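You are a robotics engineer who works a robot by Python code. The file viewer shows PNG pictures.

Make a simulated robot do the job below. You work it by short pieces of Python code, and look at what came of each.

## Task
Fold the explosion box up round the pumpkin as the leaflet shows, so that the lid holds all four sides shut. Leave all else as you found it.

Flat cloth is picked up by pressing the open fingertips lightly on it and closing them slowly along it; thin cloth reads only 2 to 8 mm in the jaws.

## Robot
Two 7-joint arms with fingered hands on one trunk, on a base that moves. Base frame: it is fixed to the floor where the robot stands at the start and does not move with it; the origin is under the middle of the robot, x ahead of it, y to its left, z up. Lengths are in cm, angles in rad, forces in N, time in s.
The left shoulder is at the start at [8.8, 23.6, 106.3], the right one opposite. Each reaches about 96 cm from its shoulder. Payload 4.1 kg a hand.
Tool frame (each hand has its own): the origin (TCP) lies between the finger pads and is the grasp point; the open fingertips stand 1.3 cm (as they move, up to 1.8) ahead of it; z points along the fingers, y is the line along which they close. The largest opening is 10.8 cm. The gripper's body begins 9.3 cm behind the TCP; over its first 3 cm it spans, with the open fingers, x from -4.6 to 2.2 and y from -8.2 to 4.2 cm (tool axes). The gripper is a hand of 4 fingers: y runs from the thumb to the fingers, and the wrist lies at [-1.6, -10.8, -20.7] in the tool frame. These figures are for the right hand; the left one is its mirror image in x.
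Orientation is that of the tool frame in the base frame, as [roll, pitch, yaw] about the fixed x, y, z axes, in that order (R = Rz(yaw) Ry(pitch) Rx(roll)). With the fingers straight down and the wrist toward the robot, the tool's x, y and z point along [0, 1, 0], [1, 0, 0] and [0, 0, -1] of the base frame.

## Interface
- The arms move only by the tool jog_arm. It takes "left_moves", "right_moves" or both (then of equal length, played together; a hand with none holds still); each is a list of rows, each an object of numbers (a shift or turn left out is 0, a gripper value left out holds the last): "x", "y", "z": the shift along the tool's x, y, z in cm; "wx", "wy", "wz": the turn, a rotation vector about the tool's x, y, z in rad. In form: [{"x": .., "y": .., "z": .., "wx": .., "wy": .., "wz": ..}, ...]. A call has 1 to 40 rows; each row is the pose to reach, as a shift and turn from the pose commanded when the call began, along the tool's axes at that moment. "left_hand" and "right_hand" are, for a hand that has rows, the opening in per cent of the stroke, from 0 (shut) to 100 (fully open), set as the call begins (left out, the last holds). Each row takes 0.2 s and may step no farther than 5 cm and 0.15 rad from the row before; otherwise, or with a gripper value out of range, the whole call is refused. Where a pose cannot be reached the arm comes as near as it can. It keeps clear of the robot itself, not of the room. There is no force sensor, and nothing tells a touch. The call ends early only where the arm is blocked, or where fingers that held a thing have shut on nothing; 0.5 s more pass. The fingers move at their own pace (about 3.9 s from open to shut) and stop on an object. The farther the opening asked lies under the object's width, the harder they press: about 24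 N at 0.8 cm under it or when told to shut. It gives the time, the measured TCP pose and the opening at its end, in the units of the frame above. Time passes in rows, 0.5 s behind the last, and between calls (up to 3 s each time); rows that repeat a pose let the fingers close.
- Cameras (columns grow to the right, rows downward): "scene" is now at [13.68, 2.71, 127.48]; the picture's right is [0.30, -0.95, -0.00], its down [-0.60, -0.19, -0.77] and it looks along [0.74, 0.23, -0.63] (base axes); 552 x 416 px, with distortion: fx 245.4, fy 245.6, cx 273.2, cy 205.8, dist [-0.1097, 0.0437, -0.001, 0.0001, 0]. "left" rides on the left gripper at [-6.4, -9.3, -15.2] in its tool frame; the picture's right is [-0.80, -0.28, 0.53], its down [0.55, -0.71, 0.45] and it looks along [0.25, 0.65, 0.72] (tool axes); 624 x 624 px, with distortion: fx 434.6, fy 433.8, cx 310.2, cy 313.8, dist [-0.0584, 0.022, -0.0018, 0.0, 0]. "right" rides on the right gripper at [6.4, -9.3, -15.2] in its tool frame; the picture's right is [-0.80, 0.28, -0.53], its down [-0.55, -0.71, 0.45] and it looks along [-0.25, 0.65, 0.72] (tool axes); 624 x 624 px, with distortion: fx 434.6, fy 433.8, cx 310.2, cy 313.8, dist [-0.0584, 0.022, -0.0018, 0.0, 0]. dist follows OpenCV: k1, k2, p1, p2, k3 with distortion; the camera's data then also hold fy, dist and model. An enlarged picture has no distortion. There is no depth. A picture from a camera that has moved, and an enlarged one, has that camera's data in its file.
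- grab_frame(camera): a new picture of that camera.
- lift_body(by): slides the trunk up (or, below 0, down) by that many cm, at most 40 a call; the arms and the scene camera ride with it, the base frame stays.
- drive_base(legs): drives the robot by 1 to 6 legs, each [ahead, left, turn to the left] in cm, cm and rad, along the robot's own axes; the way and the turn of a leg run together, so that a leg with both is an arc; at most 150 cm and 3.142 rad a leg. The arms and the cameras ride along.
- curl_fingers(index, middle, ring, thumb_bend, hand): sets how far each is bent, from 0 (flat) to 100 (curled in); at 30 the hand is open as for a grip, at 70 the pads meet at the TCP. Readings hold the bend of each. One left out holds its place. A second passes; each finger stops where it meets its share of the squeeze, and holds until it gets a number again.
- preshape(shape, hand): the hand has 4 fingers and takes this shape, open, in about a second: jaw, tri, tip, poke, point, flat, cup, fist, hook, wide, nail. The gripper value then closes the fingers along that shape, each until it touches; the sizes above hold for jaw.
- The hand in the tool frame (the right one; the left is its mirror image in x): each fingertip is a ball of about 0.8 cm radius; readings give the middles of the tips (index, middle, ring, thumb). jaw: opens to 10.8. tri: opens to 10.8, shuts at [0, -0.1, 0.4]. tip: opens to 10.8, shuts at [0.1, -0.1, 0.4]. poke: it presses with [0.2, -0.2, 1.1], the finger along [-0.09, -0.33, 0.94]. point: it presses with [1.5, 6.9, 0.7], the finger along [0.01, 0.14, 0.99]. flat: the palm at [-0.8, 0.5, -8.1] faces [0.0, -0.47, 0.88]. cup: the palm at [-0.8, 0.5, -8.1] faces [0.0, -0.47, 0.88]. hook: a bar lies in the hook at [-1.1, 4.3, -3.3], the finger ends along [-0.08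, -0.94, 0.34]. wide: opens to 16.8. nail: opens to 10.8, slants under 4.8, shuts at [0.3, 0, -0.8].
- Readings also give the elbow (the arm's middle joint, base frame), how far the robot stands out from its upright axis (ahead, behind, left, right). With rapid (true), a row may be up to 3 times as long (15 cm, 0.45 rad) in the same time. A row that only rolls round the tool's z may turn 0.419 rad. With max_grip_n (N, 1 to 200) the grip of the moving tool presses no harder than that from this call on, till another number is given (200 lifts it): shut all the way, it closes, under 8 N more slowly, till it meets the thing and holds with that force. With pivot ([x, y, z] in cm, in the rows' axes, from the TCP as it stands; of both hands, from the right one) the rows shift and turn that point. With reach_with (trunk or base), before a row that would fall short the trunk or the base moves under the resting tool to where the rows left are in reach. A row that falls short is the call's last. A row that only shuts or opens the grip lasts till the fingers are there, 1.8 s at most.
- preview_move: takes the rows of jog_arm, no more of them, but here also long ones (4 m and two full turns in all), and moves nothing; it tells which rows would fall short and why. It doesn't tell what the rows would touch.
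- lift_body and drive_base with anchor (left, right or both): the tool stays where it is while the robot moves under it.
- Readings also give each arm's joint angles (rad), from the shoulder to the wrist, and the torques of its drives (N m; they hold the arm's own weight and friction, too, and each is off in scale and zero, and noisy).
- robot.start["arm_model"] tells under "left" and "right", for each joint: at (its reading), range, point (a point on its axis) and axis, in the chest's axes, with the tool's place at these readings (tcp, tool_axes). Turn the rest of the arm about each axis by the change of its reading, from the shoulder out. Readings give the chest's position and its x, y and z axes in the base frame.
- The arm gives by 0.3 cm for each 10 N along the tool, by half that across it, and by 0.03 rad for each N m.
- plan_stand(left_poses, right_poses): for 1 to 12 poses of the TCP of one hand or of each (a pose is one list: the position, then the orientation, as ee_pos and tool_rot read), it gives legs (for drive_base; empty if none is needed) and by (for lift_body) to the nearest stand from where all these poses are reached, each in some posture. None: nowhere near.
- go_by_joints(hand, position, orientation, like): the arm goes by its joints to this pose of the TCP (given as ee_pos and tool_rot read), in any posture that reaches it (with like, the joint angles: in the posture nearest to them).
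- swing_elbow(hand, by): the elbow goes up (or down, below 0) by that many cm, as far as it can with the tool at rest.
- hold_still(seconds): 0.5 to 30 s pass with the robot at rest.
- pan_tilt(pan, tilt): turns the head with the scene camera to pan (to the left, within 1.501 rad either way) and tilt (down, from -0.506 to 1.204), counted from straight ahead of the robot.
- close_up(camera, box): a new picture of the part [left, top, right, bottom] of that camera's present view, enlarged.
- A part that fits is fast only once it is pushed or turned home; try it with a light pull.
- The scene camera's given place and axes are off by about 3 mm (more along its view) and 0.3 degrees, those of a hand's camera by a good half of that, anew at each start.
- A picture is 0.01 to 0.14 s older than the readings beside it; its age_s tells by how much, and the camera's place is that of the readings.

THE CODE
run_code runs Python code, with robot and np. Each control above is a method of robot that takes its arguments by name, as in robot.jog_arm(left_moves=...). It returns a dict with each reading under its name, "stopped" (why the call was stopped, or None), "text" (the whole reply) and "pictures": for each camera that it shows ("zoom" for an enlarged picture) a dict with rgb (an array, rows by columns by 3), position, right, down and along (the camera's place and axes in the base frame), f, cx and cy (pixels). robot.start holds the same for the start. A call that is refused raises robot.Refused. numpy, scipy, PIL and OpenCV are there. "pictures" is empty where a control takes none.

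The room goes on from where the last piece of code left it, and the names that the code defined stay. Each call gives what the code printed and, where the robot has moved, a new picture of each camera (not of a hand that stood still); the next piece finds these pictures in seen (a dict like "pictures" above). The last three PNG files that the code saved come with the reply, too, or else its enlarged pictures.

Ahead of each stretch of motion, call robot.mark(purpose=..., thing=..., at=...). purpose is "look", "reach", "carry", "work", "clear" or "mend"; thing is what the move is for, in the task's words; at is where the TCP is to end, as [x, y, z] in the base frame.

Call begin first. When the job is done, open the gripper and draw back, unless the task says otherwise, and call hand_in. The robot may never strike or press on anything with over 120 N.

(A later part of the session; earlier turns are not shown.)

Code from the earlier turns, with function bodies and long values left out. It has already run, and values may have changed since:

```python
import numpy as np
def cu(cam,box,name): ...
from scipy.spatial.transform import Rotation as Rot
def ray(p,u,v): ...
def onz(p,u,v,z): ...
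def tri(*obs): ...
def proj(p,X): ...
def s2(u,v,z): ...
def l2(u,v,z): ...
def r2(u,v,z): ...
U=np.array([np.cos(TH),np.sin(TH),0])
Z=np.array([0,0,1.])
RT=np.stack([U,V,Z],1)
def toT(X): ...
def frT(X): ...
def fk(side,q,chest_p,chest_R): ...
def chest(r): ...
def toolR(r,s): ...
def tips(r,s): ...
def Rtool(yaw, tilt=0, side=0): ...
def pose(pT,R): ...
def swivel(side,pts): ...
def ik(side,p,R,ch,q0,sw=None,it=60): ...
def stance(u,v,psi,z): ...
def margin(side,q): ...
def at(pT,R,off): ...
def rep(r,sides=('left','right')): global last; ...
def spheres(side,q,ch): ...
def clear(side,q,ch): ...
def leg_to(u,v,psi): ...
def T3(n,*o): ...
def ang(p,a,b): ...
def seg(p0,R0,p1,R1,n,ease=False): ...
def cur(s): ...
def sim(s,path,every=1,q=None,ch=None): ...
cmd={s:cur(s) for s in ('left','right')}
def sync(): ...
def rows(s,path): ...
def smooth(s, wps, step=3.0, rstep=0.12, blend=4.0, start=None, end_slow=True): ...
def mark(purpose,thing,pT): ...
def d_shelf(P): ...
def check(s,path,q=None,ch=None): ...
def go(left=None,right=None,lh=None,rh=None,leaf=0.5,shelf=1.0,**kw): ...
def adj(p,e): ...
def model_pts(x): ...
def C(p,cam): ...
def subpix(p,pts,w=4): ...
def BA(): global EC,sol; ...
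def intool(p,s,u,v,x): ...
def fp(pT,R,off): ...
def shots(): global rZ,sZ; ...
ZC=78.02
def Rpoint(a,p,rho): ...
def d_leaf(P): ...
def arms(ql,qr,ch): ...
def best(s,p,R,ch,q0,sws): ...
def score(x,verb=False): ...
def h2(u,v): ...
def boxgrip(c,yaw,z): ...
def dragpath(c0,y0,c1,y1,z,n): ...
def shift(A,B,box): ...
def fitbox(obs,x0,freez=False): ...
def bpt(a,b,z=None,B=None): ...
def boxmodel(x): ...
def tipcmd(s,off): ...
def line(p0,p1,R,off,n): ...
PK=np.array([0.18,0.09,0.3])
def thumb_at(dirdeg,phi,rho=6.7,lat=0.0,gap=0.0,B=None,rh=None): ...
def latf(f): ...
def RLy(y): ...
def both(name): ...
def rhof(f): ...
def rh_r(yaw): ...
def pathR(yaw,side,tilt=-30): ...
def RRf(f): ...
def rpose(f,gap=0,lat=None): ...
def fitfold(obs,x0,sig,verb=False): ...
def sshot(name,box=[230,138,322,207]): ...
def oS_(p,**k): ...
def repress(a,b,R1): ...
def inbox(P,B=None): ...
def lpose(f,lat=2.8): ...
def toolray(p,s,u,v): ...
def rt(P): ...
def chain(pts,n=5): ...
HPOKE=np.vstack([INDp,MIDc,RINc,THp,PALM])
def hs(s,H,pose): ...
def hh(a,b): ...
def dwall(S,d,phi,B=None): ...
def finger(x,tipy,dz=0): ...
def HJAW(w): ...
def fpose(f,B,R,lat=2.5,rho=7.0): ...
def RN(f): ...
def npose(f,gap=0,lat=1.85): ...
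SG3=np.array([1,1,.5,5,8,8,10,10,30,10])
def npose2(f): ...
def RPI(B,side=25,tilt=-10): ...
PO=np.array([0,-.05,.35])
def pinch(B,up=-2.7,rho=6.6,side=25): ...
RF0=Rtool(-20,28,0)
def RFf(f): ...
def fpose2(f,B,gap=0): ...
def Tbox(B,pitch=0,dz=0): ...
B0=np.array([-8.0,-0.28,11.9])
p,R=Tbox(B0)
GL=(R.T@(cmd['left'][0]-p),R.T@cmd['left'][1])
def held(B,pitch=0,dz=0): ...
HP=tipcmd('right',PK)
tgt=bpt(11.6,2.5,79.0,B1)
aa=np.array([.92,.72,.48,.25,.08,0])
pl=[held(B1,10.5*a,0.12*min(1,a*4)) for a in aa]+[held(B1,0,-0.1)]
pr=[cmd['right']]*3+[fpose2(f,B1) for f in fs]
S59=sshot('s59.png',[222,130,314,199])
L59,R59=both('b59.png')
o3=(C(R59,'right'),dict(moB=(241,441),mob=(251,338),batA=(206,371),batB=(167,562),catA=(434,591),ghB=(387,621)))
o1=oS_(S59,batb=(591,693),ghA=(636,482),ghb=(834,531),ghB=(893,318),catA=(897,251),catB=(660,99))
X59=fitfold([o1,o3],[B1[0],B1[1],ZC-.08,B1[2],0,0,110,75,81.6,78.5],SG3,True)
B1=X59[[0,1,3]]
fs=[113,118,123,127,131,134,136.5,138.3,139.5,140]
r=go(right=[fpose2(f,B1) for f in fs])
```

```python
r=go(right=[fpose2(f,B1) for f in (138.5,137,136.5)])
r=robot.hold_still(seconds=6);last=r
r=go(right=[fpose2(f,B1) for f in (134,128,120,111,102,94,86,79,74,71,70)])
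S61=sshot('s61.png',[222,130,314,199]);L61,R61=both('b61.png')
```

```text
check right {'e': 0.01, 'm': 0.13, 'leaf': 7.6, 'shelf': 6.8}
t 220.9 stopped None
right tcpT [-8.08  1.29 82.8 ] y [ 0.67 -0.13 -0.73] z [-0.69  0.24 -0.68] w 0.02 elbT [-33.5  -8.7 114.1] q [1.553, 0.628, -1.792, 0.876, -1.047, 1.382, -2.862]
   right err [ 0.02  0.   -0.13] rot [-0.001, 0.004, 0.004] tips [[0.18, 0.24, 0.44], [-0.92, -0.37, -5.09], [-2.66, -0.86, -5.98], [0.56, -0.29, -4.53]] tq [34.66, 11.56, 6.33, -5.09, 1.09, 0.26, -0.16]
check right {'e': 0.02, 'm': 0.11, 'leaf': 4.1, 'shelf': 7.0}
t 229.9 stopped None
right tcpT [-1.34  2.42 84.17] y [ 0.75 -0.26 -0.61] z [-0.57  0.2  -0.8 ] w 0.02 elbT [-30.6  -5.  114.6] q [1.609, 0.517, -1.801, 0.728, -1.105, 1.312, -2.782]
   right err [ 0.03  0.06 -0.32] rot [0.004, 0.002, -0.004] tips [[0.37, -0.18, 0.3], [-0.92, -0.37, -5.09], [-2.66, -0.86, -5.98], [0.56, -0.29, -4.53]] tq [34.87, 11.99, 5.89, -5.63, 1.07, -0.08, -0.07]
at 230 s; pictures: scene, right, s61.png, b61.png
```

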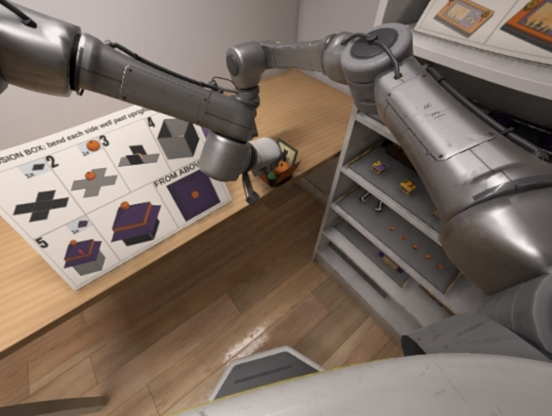

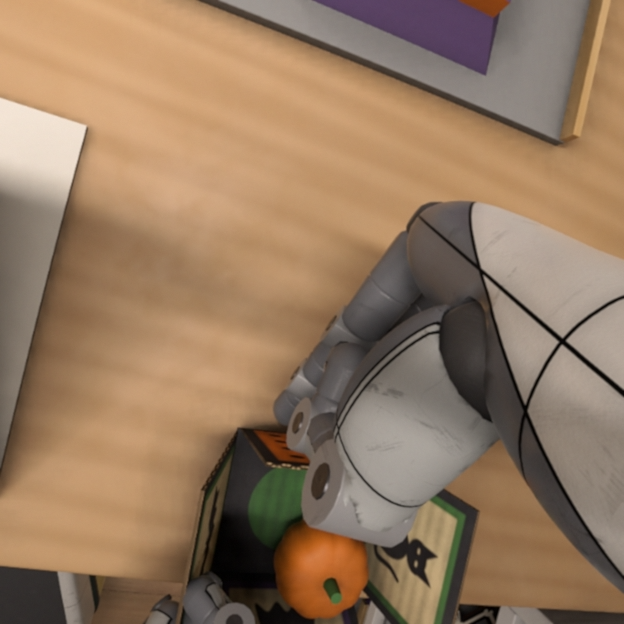

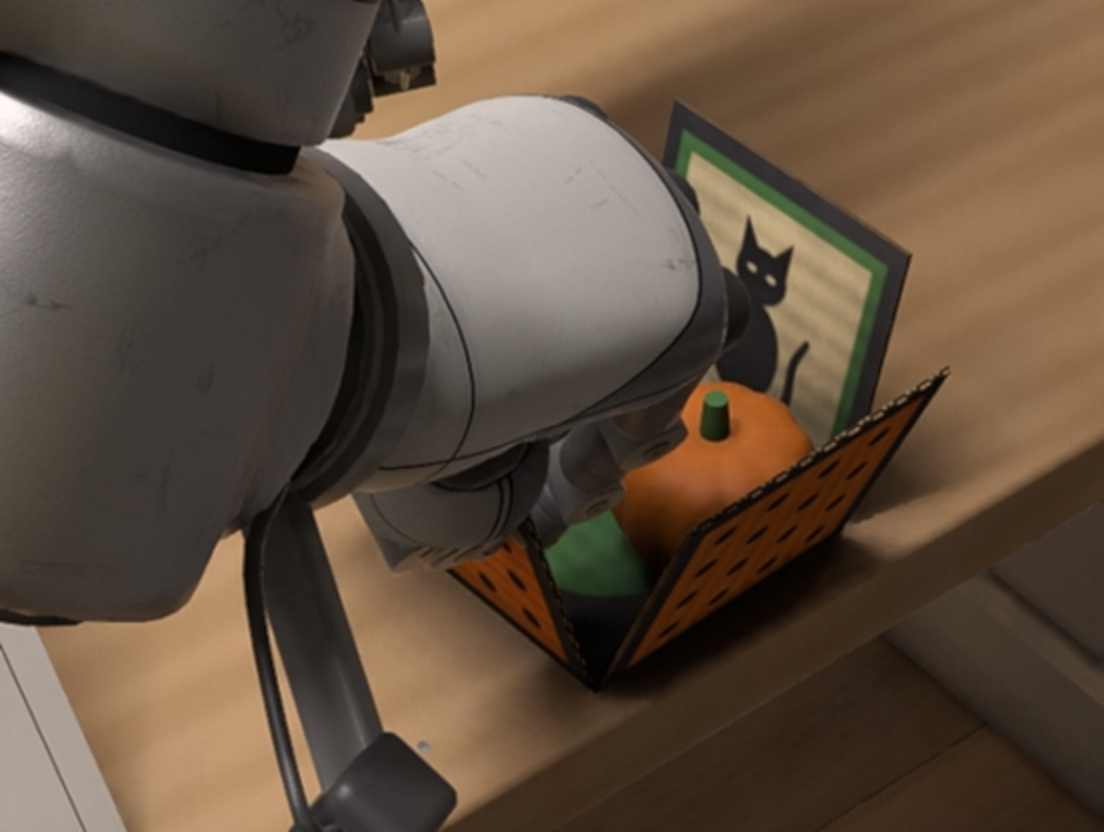

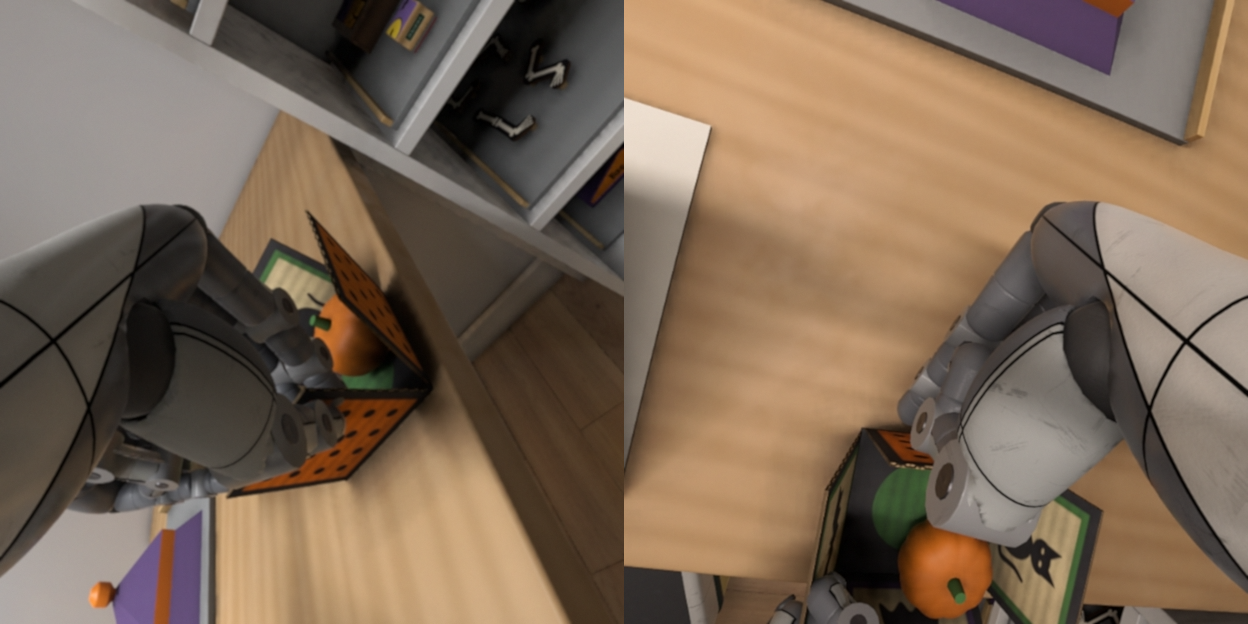

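```python
o3=(C(R61,'right'),dict(moB=(267,464),mob=(239,429),batA=(203,489),catB=(479,512)))
o1=oS_(S61,batb=(594,692),ghA=(695,529),ghb=(841,536),ghB=(948,368),catA=(910,254),catB=(676,100))
o2=(C(L61,'left'),dict(ghB=(307,210),batb=(432,388),catA=(271,238),batA=(227,497),bata=(347,479)))
X61=fitfold([o1,o2,o3],[B1[0],B1[1],ZC-.08,B1[2],0,0,85,75,70,78.5],np.array([1,1,.5,5,3,3,30,30,30,30]),True)
B1=X61[[0,1,3]]
print(inbox(T3('stem',(o1[0],*h2(715,399)),(o3[0],335,597),(o2[0],313,321)),B1))
```

```text
fold [-8.77 -0.8  77.92  4.44 -0.83  0.05 81.7  74.61 69.75 77.85] res cm 0.3
{'batb': [0.07, 0.13], 'ghA': [-0.03, 0.2], 'ghb': [-0.03, 0.04], 'ghB': [0.04, 0.03], 'catA': [0.11, 0.22], 'catB': [0.02, 0.08]}
{'ghB': [-0.3, -0.07], 'batb': [-0.08, -0.07], 'catA': [-0.1, -0.18], 'batA': [-0.19, -0.07], 'bata': [-0.13, -0.09]}
{'moB': [-0.07, -0.01], 'mob': [0.08, -0.21], 'batA': [-0.12, -0.02], 'catB': [-0.13, -0.26]}
stem [-11.01  -2.25  82.83] [0.15, 0.14, 0.24]
[[-2.35 -1.27  4.81]]
at 230 s; pictures: none, as the robot has not moved
```

```python
Zk=cu('left',[70,520,174,624],'zk.png')
BX=B1.copy();ch=chest(last);qr=np.array(last['right_joint angles']);ql=np.array(last['left_joint angles'])
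print(toT(ch[0]))
for st in [(-62.4,39.8,-24,110.3),(-58,39.8,-24,110.3),(-55,40.5,-24,110.3),(-52,41.5,-24,110.3),(-52,41.5,-24,116)]:
    c_=stance(*st)
    for yaw,tilt in ((-15,0),(-15,-12),(-15,-22)):
        R=Rtool(yaw,tilt,0)
        W=[fp([4,0,93],R,PO),fp([25.1,1.2,90],R,PO),fp([25.1,1.2,86.3],R,PO),fp([22,1.2,95],R,PO),fp([-2,-1,95.5],R,PO),fp([-2,-1,90],R,PO)]
        path=[];pv=(cmd['right'][0]+c_[0]-ch[0],cmd['right'][1])
        for w in W: path+=seg(*pv,*w,8);pv=w
        c,Q=check('right',path,q=qr,ch=c_);print(st,tilt,{k:float(v) for k,v in c.items()},'q4 min',round(min(q[3] for q in Q),2))
```

```text
[-62.22  39.61 110.29]
(-62.4, 39.8, -24, 110.3) 0 {'e': 38.99, 'm': 0.03, 'leaf': 3.8, 'shelf': 4.0} q4 min 0.06
(-62.4, 39.8, -24, 110.3) -12 {'e': 22.1, 'm': 0.03, 'leaf': -4.3, 'shelf': 5.9} q4 min 0.06
(-62.4, 39.8, -24, 110.3) -22 {'e': 21.07, 'm': 0.03, 'leaf': 1.1, 'shelf': 5.8} q4 min 0.06
(-58, 39.8, -24, 110.3) 0 {'e': 20.63, 'm': 0.03, 'leaf': 3.6, 'shelf': 2.6} q4 min 0.06
(-58, 39.8, -24, 110.3) -12 {'e': 0.02, 'm': 0.07, 'leaf': 1.8, 'shelf': 1.9} q4 min 0.21
(-58, 39.8, -24, 110.3) -22 {'e': 0.02, 'm': 0.25, 'leaf': 1.1, 'shelf': 1.9} q4 min 0.56
(-55, 40.5, -24, 110.3) 0 {'e': 9.28, 'm': 0.03, 'leaf': 3.3, 'shelf': 3.3} q4 min 0.13
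(-55, 40.5, -24, 110.3) -12 {'e': 0.02, 'm': 0.3, 'leaf': 1.8, 'shelf': 1.1} q4 min 0.59
(-55, 40.5, -24, 110.3) -22 {'e': 0.02, 'm': 0.22, 'leaf': 1.1, 'shelf': 0.6} q4 min 0.8
(-52, 41.5, -24, 110.3) 0 {'e': 0.02, 'm': 0.15, 'leaf': 3.1, 'shelf': 0.5} q4 min 0.48
(-52, 41.5, -24, 110.3) -12 {'e': 0.02, 'm': 0.31, 'leaf': 1.8, 'shelf': 0.5} q4 min 0.81
(-52, 41.5, -24, 110.3) -22 {'e': 0.02, 'm': 0.2, 'leaf': 1.1, 'shelf': -0.3} q4 min 0.94
(-52, 41.5, -24, 116) 0 {'e': 0.02, 'm': 0.11, 'leaf': 3.8, 'shelf': 0.9} q4 min 0.4
(-52, 41.5, -24, 116) -12 {'e': 0.02, 'm': 0.31, 'leaf': 1.8, 'shelf': 0.7} q4 min 0.74
(-52, 41.5, -24, 116) -22 {'e': 0.02, 'm': 0.05, 'leaf': 1.1, 'shelf': -0.6} q4 min 0.94
at 230 s; pictures: zk.png
```

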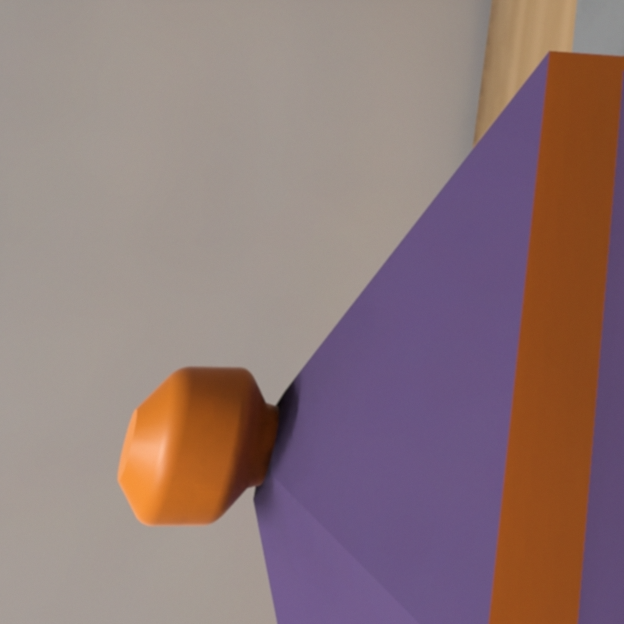

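```python
import time;t0=time.time();out=[]
for (u,v,psi) in [(-52,44,-24),(-50,48,-24),(-48,52,-24),(-55,40,-14),(-54,44,-14),(-52,48,-14),(-58,39.8,-6),(-57,43,-6)]:
    c_=stance(u,v,psi,110.3)
    for yaw in (-15,-35):
        R=Rtool(yaw,0,0)
        W=[fp([12,0,93],R,PO),fp([25.1,1.2,90],R,PO),fp([25.1,1.2,86.3],R,PO),fp([22,1.2,95],R,PO),fp([0,-1,95.5],R,PO),fp([0,-1,90],R,PO)]
        path=[];t,Rt,_,_=fk('right',qr,*c_);pv=(t,Rt)
        for w in W: path+=seg(*pv,*w,5);pv=w
        c,Q=check('right',path,q=qr,ch=c_);c2,_=check('right',path[5:],q=Q[4],ch=c_)
        print((u,v,psi),yaw,{k:float(v) for k,v in c2.items()},'q4 min',round(min(q[3] for q in Q),2),'sw end',round(np.rad2deg(swivel('right',fk('right',Q[-1],*c_)[2]))))
print(time.time()-t0)
```

```text
(-52, 44, -24) -15 {'e': 0.02, 'm': 0.05, 'leaf': 4.8, 'shelf': 2.9} q4 min 0.41 sw end 34
(-52, 44, -24) -35 {'e': 0.02, 'm': 0.33, 'leaf': 4.9, 'shelf': 6.5} q4 min 0.37 sw end 42
(-50, 48, -24) -15 {'e': 0.02, 'm': 0.04, 'leaf': 4.8, 'shelf': 4.9} q4 min 0.51 sw end 31
(-50, 48, -24) -35 {'e': 0.02, 'm': 0.47, 'leaf': 5.1, 'shelf': 8.0} q4 min 0.5 sw end 39
(-48, 52, -24) -15 {'e': 0.96, 'm': 0.03, 'leaf': 4.8, 'shelf': 5.9} q4 min 0.56 sw end 19
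(-48, 52, -24) -35 {'e': 0.02, 'm': 0.5, 'leaf': 5.1, 'shelf': 9.9} q4 min 0.59 sw end 37
(-55, 40, -14) -15 {'e': 0.01, 'm': 0.27, 'leaf': 4.8, 'shelf': -0.3} q4 min 0.64 sw end 34
(-55, 40, -14) -35 {'e': 0.02, 'm': 0.44, 'leaf': 5.3, 'shelf': 3.3} q4 min 0.59 sw end 41
(-54, 44, -14) -15 {'e': 0.01, 'm': 0.2, 'leaf': 4.8, 'shelf': 1.9} q4 min 0.65 sw end 32
(-54, 44, -14) -35 {'e': 0.02, 'm': 0.45, 'leaf': 5.3, 'shelf': 4.9} q4 min 0.62 sw end 39
(-52, 48, -14) -15 {'e': 0.01, 'm': 0.16, 'leaf': 4.8, 'shelf': 4.2} q4 min 0.71 sw end 29
(-52, 48, -14) -35 {'e': 0.01, 'm': 0.45, 'leaf': 5.3, 'shelf': 6.7} q4 min 0.71 sw end 36
(-58, 39.8, -6) -15 {'e': 0.01, 'm': 0.28, 'leaf': 4.8, 'shelf': -0.7} q4 min 0.67 sw end 32
(-58, 39.8, -6) -35 {'e': 0.01, 'm': 0.41, 'leaf': 5.3, 'shelf': 2.5} q4 min 0.62 sw end 39
(-57, 43, -6) -15 {'e': 0.01, 'm': 0.23, 'leaf': 4.8, 'shelf': 1.1} q4 min 0.69 sw end 30
(-57, 43, -6) -35 {'e': 0.01, 'm': 0.42, 'leaf': 5.3, 'shelf': 3.8} q4 min 0.66 sw end 37
1.6049184799194336
at 230 s; pictures: none, as the robot has not moved
```

```python
SLh=hs('left',HJAW(0),cur('left'))
for RW in (Rtool(-35,35,0),Rtool(-50,33,-3),Rtool(-60,30,-8)):
    def wpose(f,gap=0): return fp(thumb_at(270,f,6.8,-1.6,gap=gap,rh=0.85),RW,PK)
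    pa=smooth('right',[fp(bpt(7.2,0.5,ZC+9.4),Rtool(-25,36,0),PK),fp(bpt(2.5,-7.0,ZC+9.6),RW,PK),fp(bpt(-1.0,-7.7,ZC+7.2),RW,PK),wpose(73)],step=2.0,blend=1.2)
    pb=[wpose(f) for f in (77,84,92,100,107,113,117,119.5)]
    c,Q=check('right',pa+pb);print({k:float(v) for k,v in c.items()},len(pa))
    o=[]
    for i,(p,q) in enumerate(zip(pa+pb,Q)):
        S=hs('right',HPOKE,p);o.append((dwall(S,0,82),dwall(S,270,78) if i<len(pa) else 9,dwall(S,180,70),hh(S,SLh),arms(ql,q,ch)))
    print(np.array(o).T.round(1))
```

```text
{'e': 0.02, 'm': 0.23, 'leaf': 4.5, 'shelf': 0.6} 12
[[ 1.5  1.2  1.3  0.9  0.8  1.2  2.3  3.6  4.4  4.9  5.   4.8  4.5  3.8  3.1  2.5  2.   1.6  1.4  1.4]
 [ 4.9  4.5  4.2  3.5  3.   1.6  0.9  1.   0.7  0.9  0.8  0.7  9.   9.   9.   9.   9.   9.   9.   9. ]
 [12.6 12.8 13.  12.2 11.4 10.4  9.7  8.8  7.4  6.   5.2  4.7  4.5  4.3  4.1  4.   4.   3.9  3.9  3.8]
 [ 6.5  6.6  6.9  6.8  6.9  7.4  8.1  8.6  8.5  8.3  8.   7.7  7.3  6.6  5.6  4.7  3.9  3.2  2.7  2.4]
 [10.2 10.7 11.2 11.3 11.5 11.9 12.4 12.7 12.2 11.1 10.2  9.6  9.5  9.2  8.7  7.8  7.1  6.4  6.   5.7]]
{'e': 0.02, 'm': 0.23, 'leaf': 4.5, 'shelf': 1.0} 12
[[ 1.5  1.2  1.3  0.9  0.8  1.2  2.3  3.7  4.7  5.5  5.8  5.8  5.4  4.9  4.2  3.6  3.1  2.7  2.5  2.3]
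 [ 4.9  4.5  4.2  3.4  2.8  1.6  0.9  1.   0.7  0.9  0.8  0.7  9.   9.   9.   9.   9.   9.   9.   9. ]
 [12.6 12.8 13.  12.2 11.4 10.4  9.7  8.8  7.4  6.   5.2  4.7  4.5  4.3  4.1  4.   4.   3.7  3.5  3.4]
 [ 6.5  6.6  6.9  6.8  6.8  7.2  7.8  8.3  8.   7.8  7.4  7.1  6.7  5.9  5.   4.1  3.3  2.6  2.1  1.8]
 [10.2 10.7 11.2 11.2 11.2 11.5 11.9 12.1 11.6 11.  10.5 10.1  9.7  9.   8.2  7.3  6.5  5.9  5.4  5.2]]
{'e': 0.02, 'm': 0.23, 'leaf': 4.5, 'shelf': 2.4} 13
[[ 1.5  1.2  1.3  1.   0.8  0.9  1.4  2.5  3.7  4.8  5.8  6.   6.   5.8  5.3  4.7  4.2  3.7  3.3  3.1  3. ]
 [ 4.9  4.5  4.3  3.5  3.1  2.3  1.3  0.9  1.   0.7  0.9  0.8  0.7  9.   9.   9.   9.   9.   9.   9.   9. ]
 [12.6 12.8 13.  12.4 11.7 10.9 10.2  9.6  8.8  7.4  6.   5.1  4.7  4.5  4.3  4.1  4.   3.8  3.5  3.3  3.2]
 [ 6.5  6.6  6.9  6.8  6.7  6.9  7.2  7.7  7.9  7.5  7.1  6.7  6.4  6.   5.2  4.3  3.4  2.6  1.9  1.4  1.1]
 [10.2 10.7 11.2 11.1 11.  11.1 11.3 11.5 11.5 10.9 10.3  9.7  9.3  8.9  8.3  7.4  6.6  5.8  5.2  4.8  4.5]]
at 230 s; pictures: none, as the robot has not moved
```

```python
p,R=Tbox(BX,0,-0.1);GL=(R.T@(cmd['left'][0]-p),R.T@cmd['left'][1])
B3=np.array([-0.8,-0.8,0.5])
RW=Rtool(-52,32,-5)
def wpose(f,gap=0,B=None): return fp(thumb_at(270,f,6.8,-1.8,gap=gap,rh=0.85,B=B),RW,PK)
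pa=smooth('right',[fp(bpt(7.6,0.8,ZC+9.8),Rtool(-25,34,0),PK),fp(bpt(2.5,-7.0,ZC+10.0),RW,PK),fp(bpt(-1.2,-8.0,ZC+7.4),RW,PK),wpose(70)],step=1.8,blend=1.2)
n=len(pa);tt=np.clip((np.arange(1,n+1)-2)/(n-3),0,1);aa=tt*tt*(3-2*tt)
def carry(pose,Ba,Bb):
    pa_,Ra=Tbox(Ba);pb_,Rb=Tbox(Bb);M=Rb@Ra.T;return pb_+M@(pose[0]-pa_),M@pose[1]
pr=[carry(p,BX,BX+(B3-BX)*a) for p,a in zip(pa,aa)]
pl=[held(BX+(B3-BX)*a,0,0.06) for a in aa]+[held(B3,0,-0.1)]
pb=[wpose(f,B=B3) for f in (77,84,92,100,107,113,117,119.5)]
c,Q=check('right',pr+pb);c2,QL=check('left',pl);print(c,c2,n)
for i in range(len(Q)):
    j=min(i,len(pl)-1);SL=hs('left',HJAW(0),pl[j]);SR=hs('right',HPOKE,(pr+pb)[i])
    print(i,toT((pr+pb)[i][0]).round(1),clear('right',Q[i],ch),round(Q[i][3],2),hh(SL,SR),arms(QL[j],Q[i],ch),round(float((d_leaf(SL[:,:3])-SL[:,3]).min()),1))
SL=hs('left',HJAW(3),pl[-1]);print((d_leaf(SL[:,:3])-SL[:,3]).min())
```

```text
{'e': np.float64(0.02), 'm': np.float64(0.23), 'leaf': np.float64(4.5), 'shelf': np.float64(6.6)} {'e': np.float64(0.02), 'm': np.float64(0.34), 'leaf': np.float64(2.2), 'shelf': np.float64(24.5)} 13
0 [-1.4  2.  85.1] (4.5, 10.5) 0.72 6.38 10.1 7.3
1 [-1.3  1.3 86.4] (5.3, 9.8) 0.74 6.58 10.4 7.3
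2 [-1.1  0.4 87.7] (6.3, 9.2) 0.76 6.92 10.8 7.2
3 [-1.2 -1.  88.2] (7.7, 8.8) 0.76 6.78 10.8 6.8
4 [-1.2 -2.6 88.2] (9.3, 8.5) 0.73 6.65 10.9 6.2
5 [-1.  -4.2 88.2] (11.0, 8.5) 0.7 6.85 11.0 5.4
6 [-0.8 -5.7 88.3] (12.7, 8.6) 0.64 7.3 11.4 4.6
7 [-0.6 -7.2 88.3] (14.6, 8.8) 0.59 7.97 11.9 3.9
8 [-0.8 -8.1 87.7] (15.6, 8.5) 0.58 8.11 11.7 3.4
9 [-1.4 -8.6 86.7] (16.0, 7.8) 0.62 7.86 11.2 3.1
10 [-2.  -8.8 85.7] (16.3, 7.1) 0.66 7.68 10.7 2.9
11 [-2.4 -8.6 84.8] (16.1, 6.8) 0.69 7.32 10.2 2.8
12 [-2.6 -8.4 84.4] (15.9, 6.6) 0.71 7.09 9.8 2.8
13 [-2.6 -7.6 84.7] (14.7, 6.8) 0.73 6.4 9.2 2.8
14 [-2.6 -6.8 84.9] (13.8, 6.9) 0.75 5.65 8.5 2.8
15 [-2.6 -5.9 85.1] (12.9, 7.0) 0.78 4.75 7.7 2.8
16 [-2.6 -4.9 85.1] (11.9, 7.2) 0.8 3.83 6.8 2.8
17 [-2.6 -4.1 85. ] (11.1, 7.3) 0.82 3.01 6.0 2.8
18 [-2.6 -3.4 84.9] (10.4, 7.5) 0.83 2.3 5.4 2.8
19 [-2.7 -3.  84.8] (10.0, 7.6) 0.84 1.83 4.9 2.8
20 [-2.7 -2.7 84.6] (9.7, 7.7) 0.84 1.53 4.7 2.8
2.5801961079845483
at 230 s; pictures: none, as the robot has not moved
```

```python
mark('carry','explosion box, back from the table edge',toT(pl[-1][0]))
r=go(left=pl,right=pr)
S62=sshot('s62.png',[205,108,297,177]);L62,R62=both('b62.png')
```

```text
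check left {'e': 0.02, 'm': 0.34, 'leaf': 2.2, 'shelf': 24.5}
check right {'e': 0.02, 'm': 0.23, 'leaf': 4.5, 'shelf': 6.6}
t 233.2 stopped None
left tcpT [-3.35  4.72 84.53] y [-0.07 -0.98  0.17] z [ 0.42 -0.19 -0.89] w 0.0 elbT [-11.7  43.8 124.8] q [1.901, 0.497, -1.995, 1.557, -2.463, 0.328, -2.115]
right tcpT [-2.72 -8.46 84.53] y [ 0.43 -0.73 -0.53] z [-0.36  0.4  -0.84] w 0.02 elbT [-33.7  -8.7 116.3] q [1.623, 0.651, -1.925, 0.731, -1.121, 1.302, -2.271]
   left err [-0.02 -0.09  0.05] rot [0.001, -0.001, -0.002] tips [[-0.72, 0.35, 0.42], [1.02, 0.42, 0.33], [2.77, 0.2, 0.0], [-0.14, -0.85, 0.24]] tq [24.2, 8.79, 6.69, -2.98, 0.02, 0.12, 0.03]
   right err [-0.11 -0.05  0.18] rot [0.003, -0.001, 0.005] tips [[0.37, -0.18, 0.3], [-0.92, -0.37, -5.09], [-2.66, -0.86, -5.98], [0.56, -0.29, -4.53]] tq [34.65, 10.51, 5.16, -6.73, 0.88, 0.09, -0.17]
at 233 s; pictures: scene, right, left, s62.png, b62.png
```

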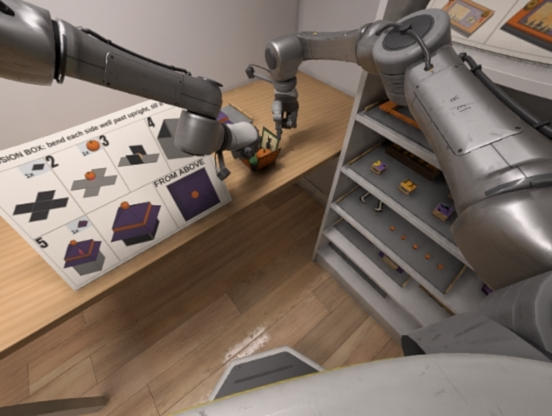

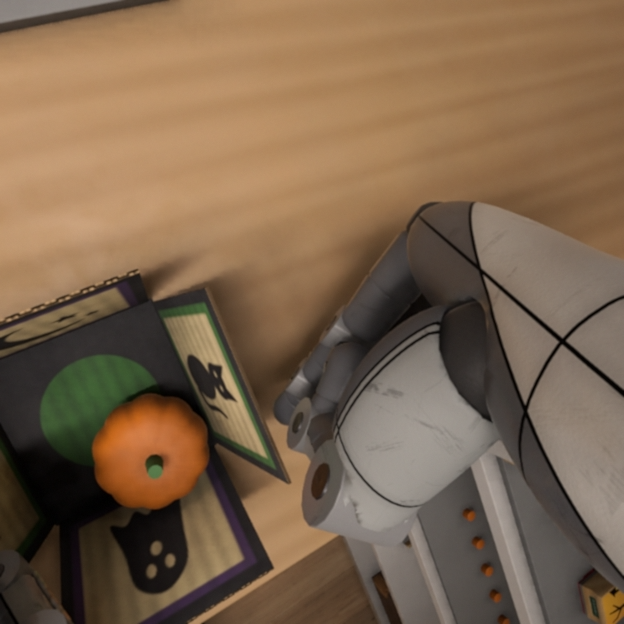

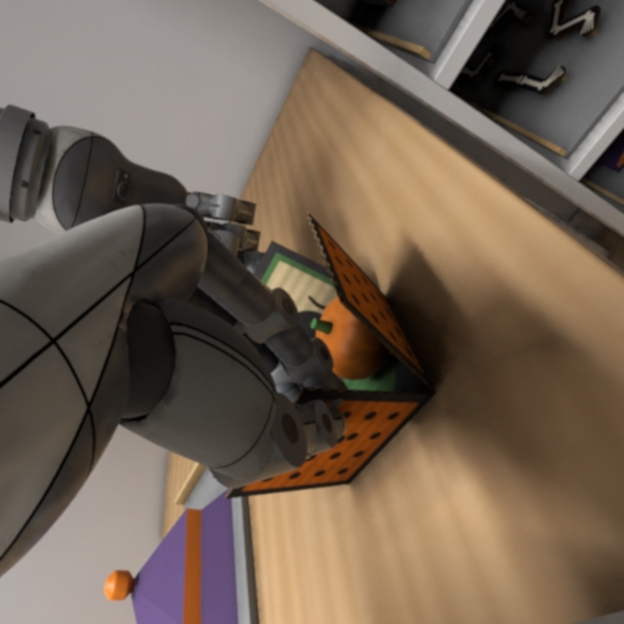

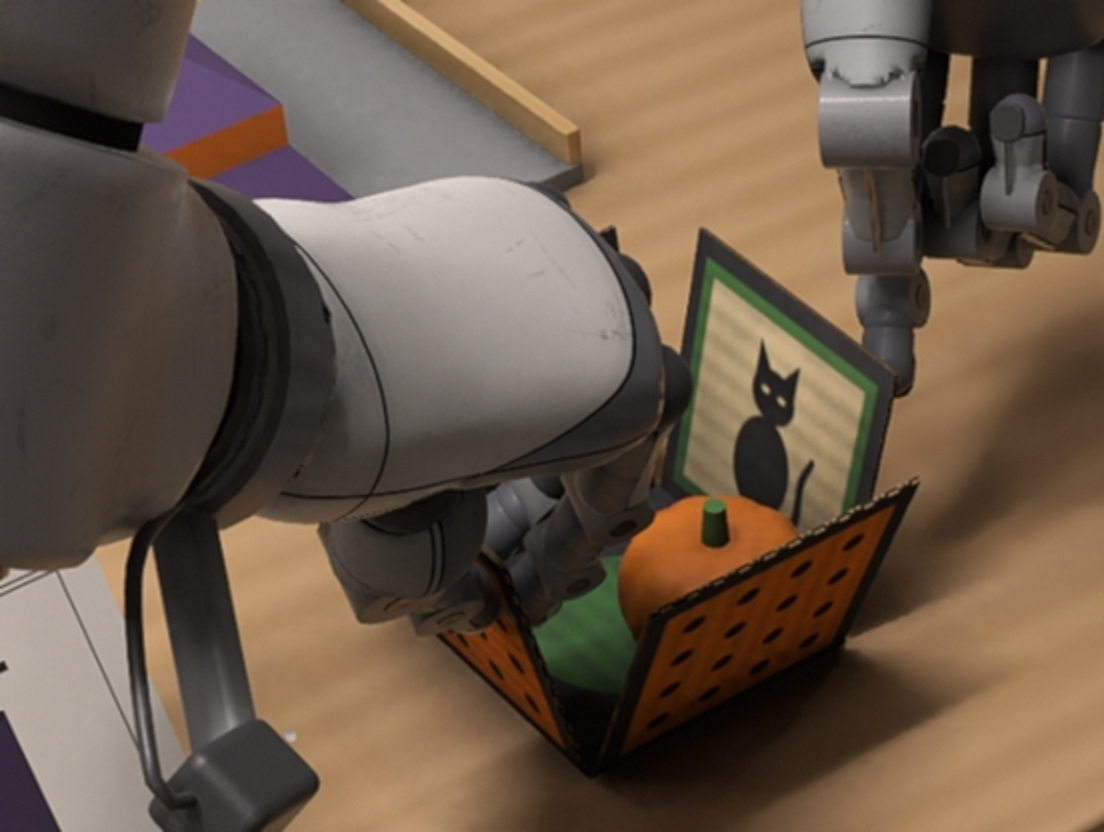

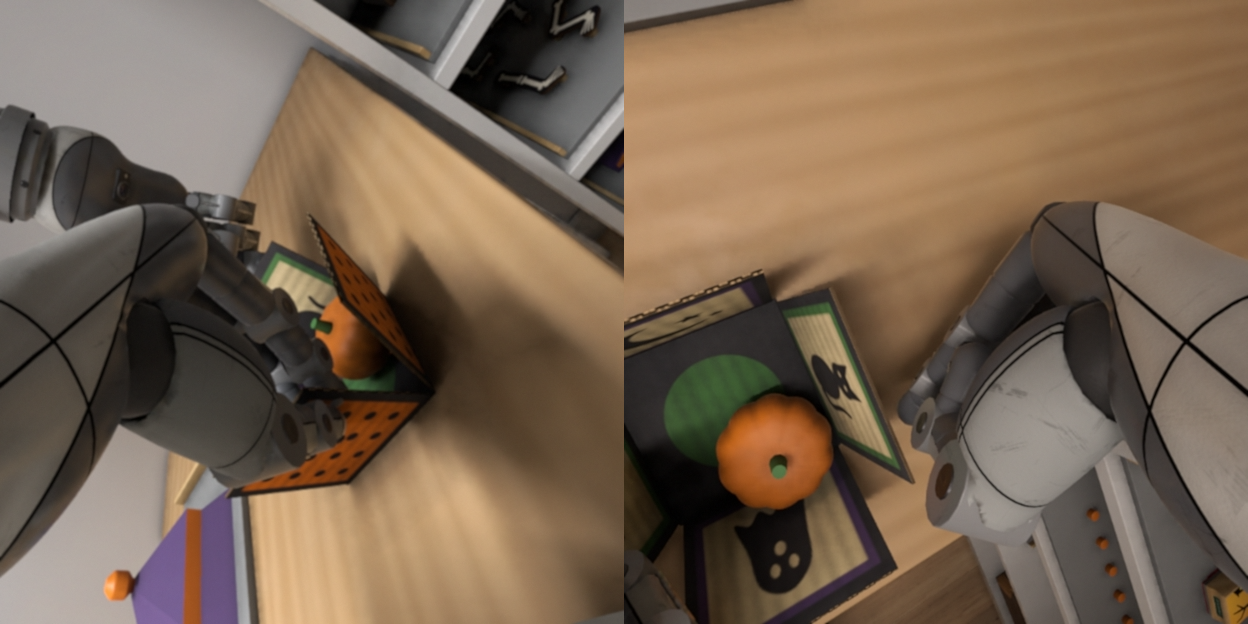

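```python
SG5=np.array([1,1,.5,5,1,1,30,30,30,30])
o3=(C(R62,'right'),dict(moA=(138,270),catB=(206,288),catA=(289,483),ghB=(273,570),catb=(153,302),batb=(55,526)))
o1=oS_(S62,batb=(590,776),ghA=(652,614),ghb=(843,646),ghB=(918,478),catA=(897,373),catB=(701,228),moA=(614,226))
X62=fitfold([o1,o3],[B3[0],B3[1],ZC-.08,B3[2],0,0,82,77,70,78.5],SG5,True)
BX=X62[[0,1,3]]
print(inbox(T3('stem',(o1[0],*h2(714,505)),(o3[0],154,470))))
```

```text
fold [-0.77 -0.48 78.09  0.36  0.49  0.19 81.22 77.   67.88 77.55] res cm 0.13
{'batb': [-0.11, 0.04], 'ghA': [-0.07, 0.02], 'ghb': [-0.1, 0.01], 'ghB': [0.02, -0.02], 'catA': [-0.04, 0.02], 'catB': [-0.07, -0.01], 'moA': [-0.07, 0.02]}
{'moA': [0.06, 0.01], 'catB': [0.05, -0.02], 'catA': [0.1, 0.06], 'ghB': [0.13, -0.01], 'catb': [-0.01, 0.09], 'batb': [0.07, -0.06]}
stem [-2.91 -2.01 82.87] [0.07, 0.07]
[[-2.15 -1.51  4.85]]
at 233 s; pictures: none, as the robot has not moved
```

```python
pb=[wpose(f) for f in (73,79,86,94,101,107,112,116,119,120.5)]
mark('work','right side, to nudge the pumpkin to the middle',toT(pb[-1][0]))
r=go(right=pb)
S63=sshot('s63.png',[205,108,297,177]);L63,R63=both('b63.png')
```

```text
check right {'e': 0.01, 'm': 0.64, 'leaf': 9.3, 'shelf': 6.8}
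t 235.7 stopped None
right tcpT [-2.78 -2.29 84.63] y [ 0.48 -0.7  -0.53] z [-0.39  0.38 -0.84] w 0.02 elbT [-33.   -7.8 117.9] q [1.665, 0.628, -1.909, 0.869, -1.152, 1.281, -2.18]
   right err [-0.15 -0.04  0.03] rot [0.007, -0.002, 0.002] tips [[0.37, -0.18, 0.3], [-0.92, -0.37, -5.09], [-2.66, -0.86, -5.98], [0.56, -0.29, -4.53]] tq [35.37, 10.04, 6.24, -7.07, 0.93, 0.05, 0.06]
at 236 s; pictures: scene, right, s63.png, b63.png
```

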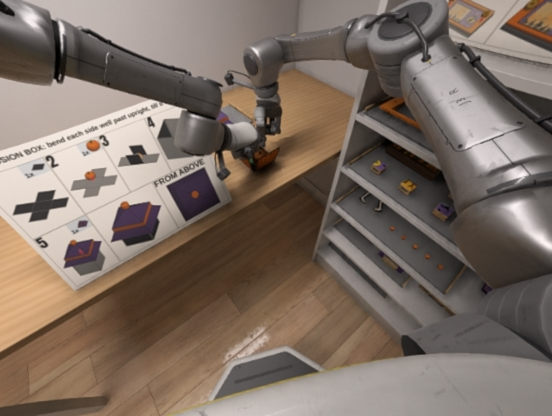

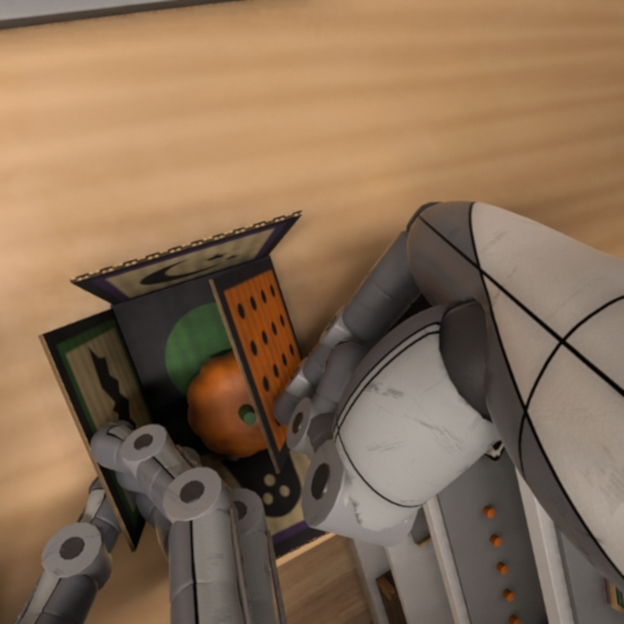

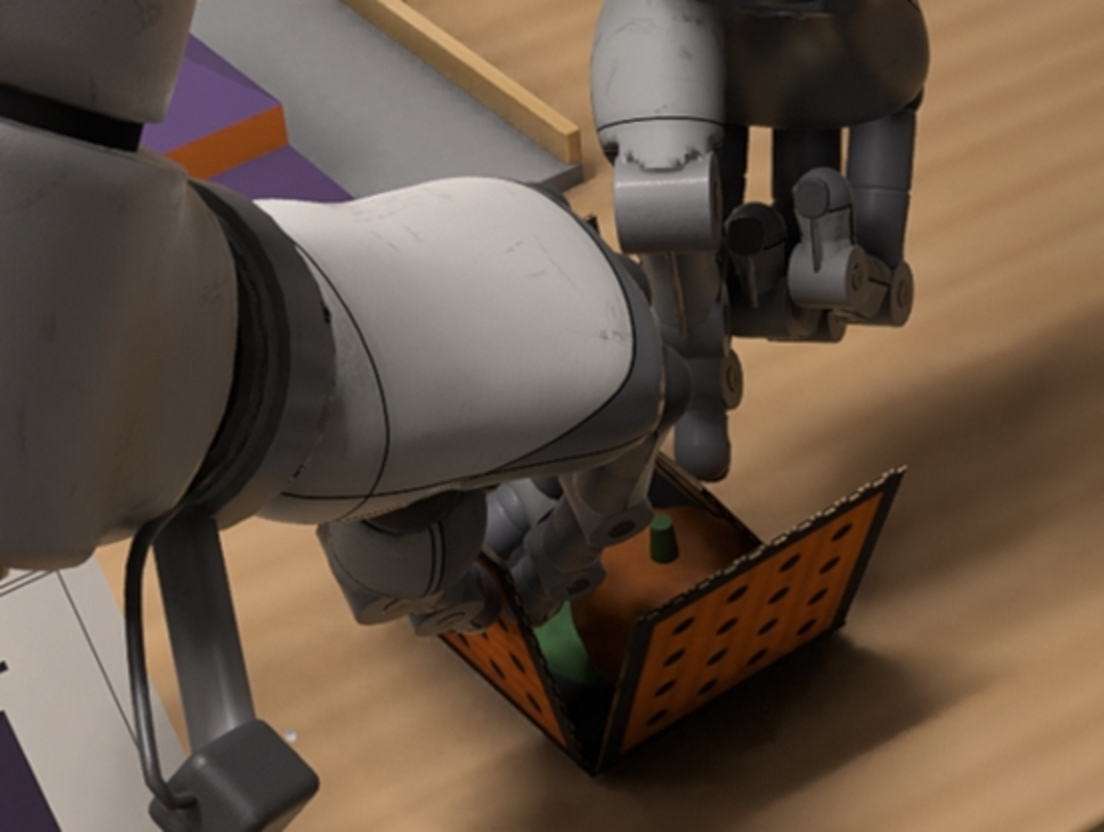

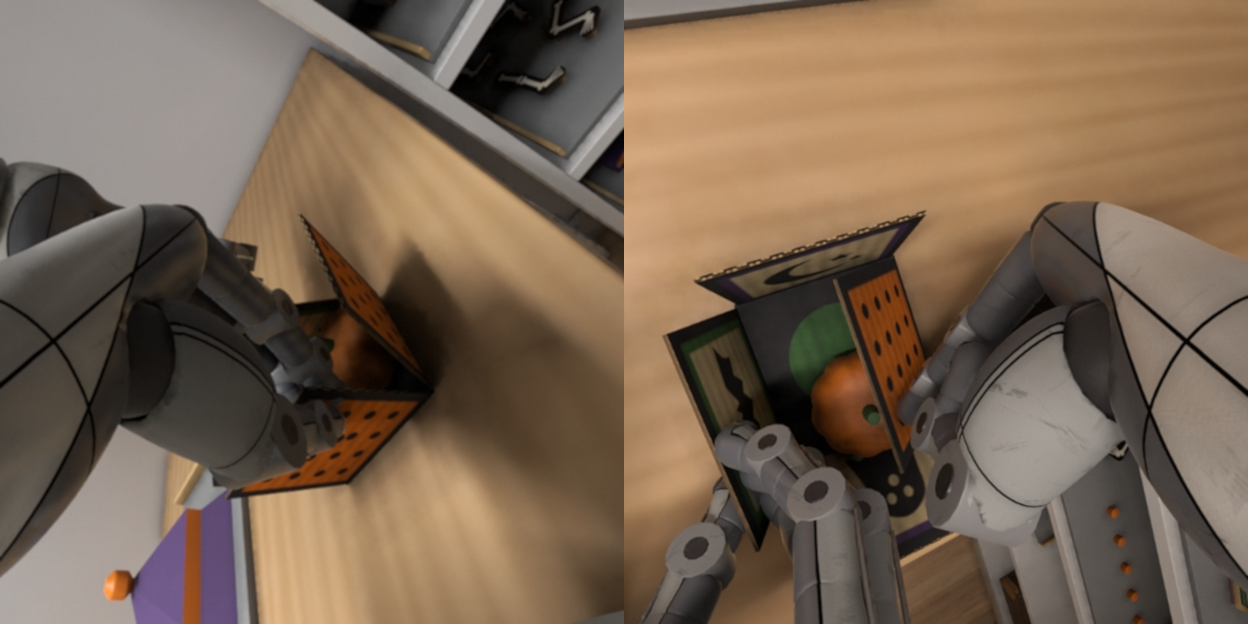

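```python
o3=(C(R63,'right'),dict(moA=(301,212),moB=(71,281),batA=(41,336),batB=(135,551),catB=(210,279),catA=(277,471),bata=(112,306),catb=(271,256)))
o1=oS_(S63,batb=(593,776),ghA=(639,620),ghb=(844,626),ghB=(906,467))
X63=fitfold([o1,o3],[BX[0],BX[1],ZC,BX[2],0,-3,82,80,70,117],np.array([1,1,.5,5,5,8,30,30,30,30]),True)
st=T3('stem',(o1[0],*h2(662,521)),(o3[0],249,417))
Rb=Rot.from_euler('xyz',np.deg2rad([X63[5],X63[4],X63[3]])).as_matrix();print(Rb.T@(st-X63[:3]))
```

```text
fold [ -0.59  -0.68  78.3    1.13  -0.44  -3.97  81.12  80.14  68.62 120.55] res cm 0.09
{'batb': [-0.04, -0.01], 'ghA': [-0.01, 0.09], 'ghb': [-0.08, 0.0], 'ghB': [-0.01, -0.07]}
{'moA': [0.06, -0.03], 'moB': [0.03, -0.0], 'batA': [-0.02, 0.0], 'batB': [0.01, -0.04], 'catB': [-0.02, 0.03], 'catA': [0.03, 0.01], 'bata': [0.08, 0.06], 'catb': [-0.06, 0.02]}
stem [-2.89 -0.39 83.14] [0.06, 0.06]
[-2.25 -0.    4.86]
at 236 s; pictures: none, as the robot has not moved
```

```python
BX=np.array([-0.62,-0.62,1.0])
STN=(-50,48,-24);chN=stance(*STN,110.3);dS=chN[0]-ch[0];dS[2]=0
camN=np.array(seen['scene']['position'])+dS;print(toT(camN),dS@RT)
def los(S,o,pts):
    m=9e9
    for P in pts:
        d=(P-o)/np.linalg.norm(P-o);m=min(m,(np.linalg.norm(np.cross(S[:,:3]-o,d),axis=1)-S[:,3]).min())
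    return round(float(m),1)
pts=[bpt(a,b,z) for a in (-6.5,6.5) for b in (-6.5,6.5) for z in (80,87)]
CL=dict(p=np.array([-6.4,-9.3,-15.2]),r=np.array([-.8,-.28,.53]),d=np.array([.55,-.71,.45]),a=np.array([.25,.65,.72]))
def lpix(pose,P):
    X=(frT(P)-pose[0])@pose[1]-CL['p'];return np.stack([310+434*(X@CL['r'])/(X@CL['a']),314+434*(X@CL['d'])/(X@CL['a'])],-1).round(0)
ql=np.array(last['left_joint angles'])
for P,ang in [((-20,20,88),(-35,-15,0)),((-22,14,87),(-30,-20,0)),((-24,20,86),(-35,-25,0)),((-21,38,88),(-55,-15,0)),((-22,48,88),(-60,-15,0)),((-25,28,84),(-45,-30,0))]:
    pose=(frT(P),Rtool(*ang));pre=(pose[0]-dS,pose[1])
    c,Q=check('left',seg(*cmd['left'],*pre,15));q=Q[-1]
    S=np.vstack([spheres('left',q,chN),hs('left',HJAW(2),pose)]);S0=np.vstack([spheres('left',q,ch),hs('left',HJAW(2),pre)])
    px=lpix(pose,np.array(pts))
    print(P,ang,'e',c['e'],'m',c['m'],'leafN',clear('left',q,chN),'los',los(S,toT(camN),pts),los(S0,toT(camN-dS),pts),px.min(0),px.max(0),toT(fk('left',q,*chN)[2][3]).round(0))
```

```text
[-39.52  41.3  130.63] [12.22  8.39  0.  ]
(-20, 20, 88) (-35, -15, 0) e 0.0 m 0.15 leafN (6.2, 41.0) los -0.7 -0.6 [254.  93.] [454. 264.] [ -3.  42. 116.]
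(-22, 14, 87) (-30, -20, 0) e 0.0 m 0.04 leafN (6.4, 35.4) los -1.4 -3.1 [236. 141.] [435. 313.] [ -7.  37. 113.]
(-24, 20, 86) (-35, -25, 0) e 0.02 m 0.03 leafN (11.8, 41.9) los 0.4 -2.9 [259. 133.] [439. 283.] [-10.  35. 118.]
(-21, 38, 88) (-55, -15, 0) e 17.94 m 0.03 leafN (12.7, 48.7) los 3.5 0.4 [250.  71.] [392. 216.] [-16.  39. 136.]
(-22, 48, 88) (-60, -15, 0) e 31.87 m 0.03 leafN (1.6, 80.6) los 22.6 19.8 [251.  62.] [373. 191.] [-20. 100.  97.]
(-25, 28, 84) (-45, -30, 0) e 0.87 m 0.03 leafN (17.5, 46.1) los -2.5 -5.6 [265. 140.] [422. 280.] [-19.  31. 121.]
at 236 s; pictures: none, as the robot has not moved
```

```python
rng=np.random.default_rng(0);res=[];t0=time.time()
pts=[bpt(a,b,z) for a in (-6.3,6.3) for b in (-6.3,6.3) for z in (83,87)]
up0=(cmd['left'][0]+Z*4-U*4,cmd['left'][1])
while time.time()-t0<25:
    P=rng.uniform([-27,5,84],[-12,50,104]);ang=rng.uniform([-90,-45,-20],[0,10,60])
    pose=(frT(P),Rtool(*ang));pre=(pose[0]-dS,pose[1])
    px=lpix(pose,np.array(pts))
    if not (px.min()>15 and px.max()<610 and np.all((px[:,0]>365)|(px[:,1]<190)|(px[:,0]-px[:,1]>40))): continue
    c,Q=check('left',[up0]+seg(*up0,*pre,6));q=Q[-1]
    if c['e']>0.1: continue
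    S=np.vstack([spheres('left',q,chN),hs('left',HJAW(2),pose)]);S0=S.copy();S0[:,:3]-=dS@RT
    cam=toT(pose[0]+pose[1]@CL['p'])
    occ=min(d_leaf(np.linspace(cam,p_,25)).min() for p_ in pts)
    res.append([*P,*ang,c['m'],(d_leaf(S[:,:3])-S[:,3]).min(),los(S,toT(camN),pts),los(S0,toT(camN-dS),pts),occ,*cam,(S[:,2]-S[:,3]).min()])
res=np.array(res);print(len(res))
sc=np.minimum.reduce([res[:,6]*20,res[:,7]-2,res[:,8]+1,res[:,10]*3,res[:,14]-78])
print(res[np.argsort(-sc)][:12].round(1))
```

```text
415
[[-13.9  26.5  91.7 -36.7 -18.6  10.7   0.2   6.6   2.5  -0.6   2.1 -29.9  27.9 101.8  90. ]
 [-12.3  31.8 101.2 -27.6   7.6 -10.8   0.3   8.3   3.2  -0.1   1.1 -20.1  32.3 118.4  99.5]
 [-13.4  25.3  91.  -37.7 -10.7  -9.    0.2   5.1   2.7  -0.5   1.3 -25.5  29.2 105.1  89.5]
 [-21.7   7.5 102.  -78.1  -3.4  54.1   0.4  21.1   1.9   2.7   6.7 -39.1  14.2 105.4 100.3]
 [-17.6  35.5  96.8 -66.4   6.9  12.9   0.1  11.7   4.6   1.3   1.  -29.6  38.3 111.2  95.2]
 [-20.   30.6  95.2 -41.1 -13.9  13.4   0.1  13.6   3.1   0.9   2.2 -35.6  32.1 105.9  93.7]
 [-12.2  30.8  98.  -62.    5.9   9.5   0.3   7.5   1.3  -3.1   0.8 -23.7  33.4 112.8  96.4]
 [-13.9  26.3 102.3 -21.1   5.3  -9.8   0.4  10.7   1.2  -2.3   3.  -22.5  25.7 119.1 100.7]
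 [-22.   31.3  94.7 -30.  -10.3   1.9   0.1  14.8   3.3   1.3   2.4 -35.7  31.3 107.7  93.2]
 [-21.5  28.1  88.7 -59.3   5.8 -14.1   0.2  10.    5.6   3.3   0.7 -27.4  33.6 105.8  87. ]
 [-21.6  31.   94.6 -58.   -9.9  34.1   0.2  15.2   1.1  -1.2   1.7 -38.7  34.2 102.   93.2]
 [-24.8   8.9  98.7 -12.6   4.   20.8   0.3  20.3   1.    1.    9.1 -35.3  -0.6 111.2  97.1]]
at 236 s; pictures: none, as the robot has not moved
```

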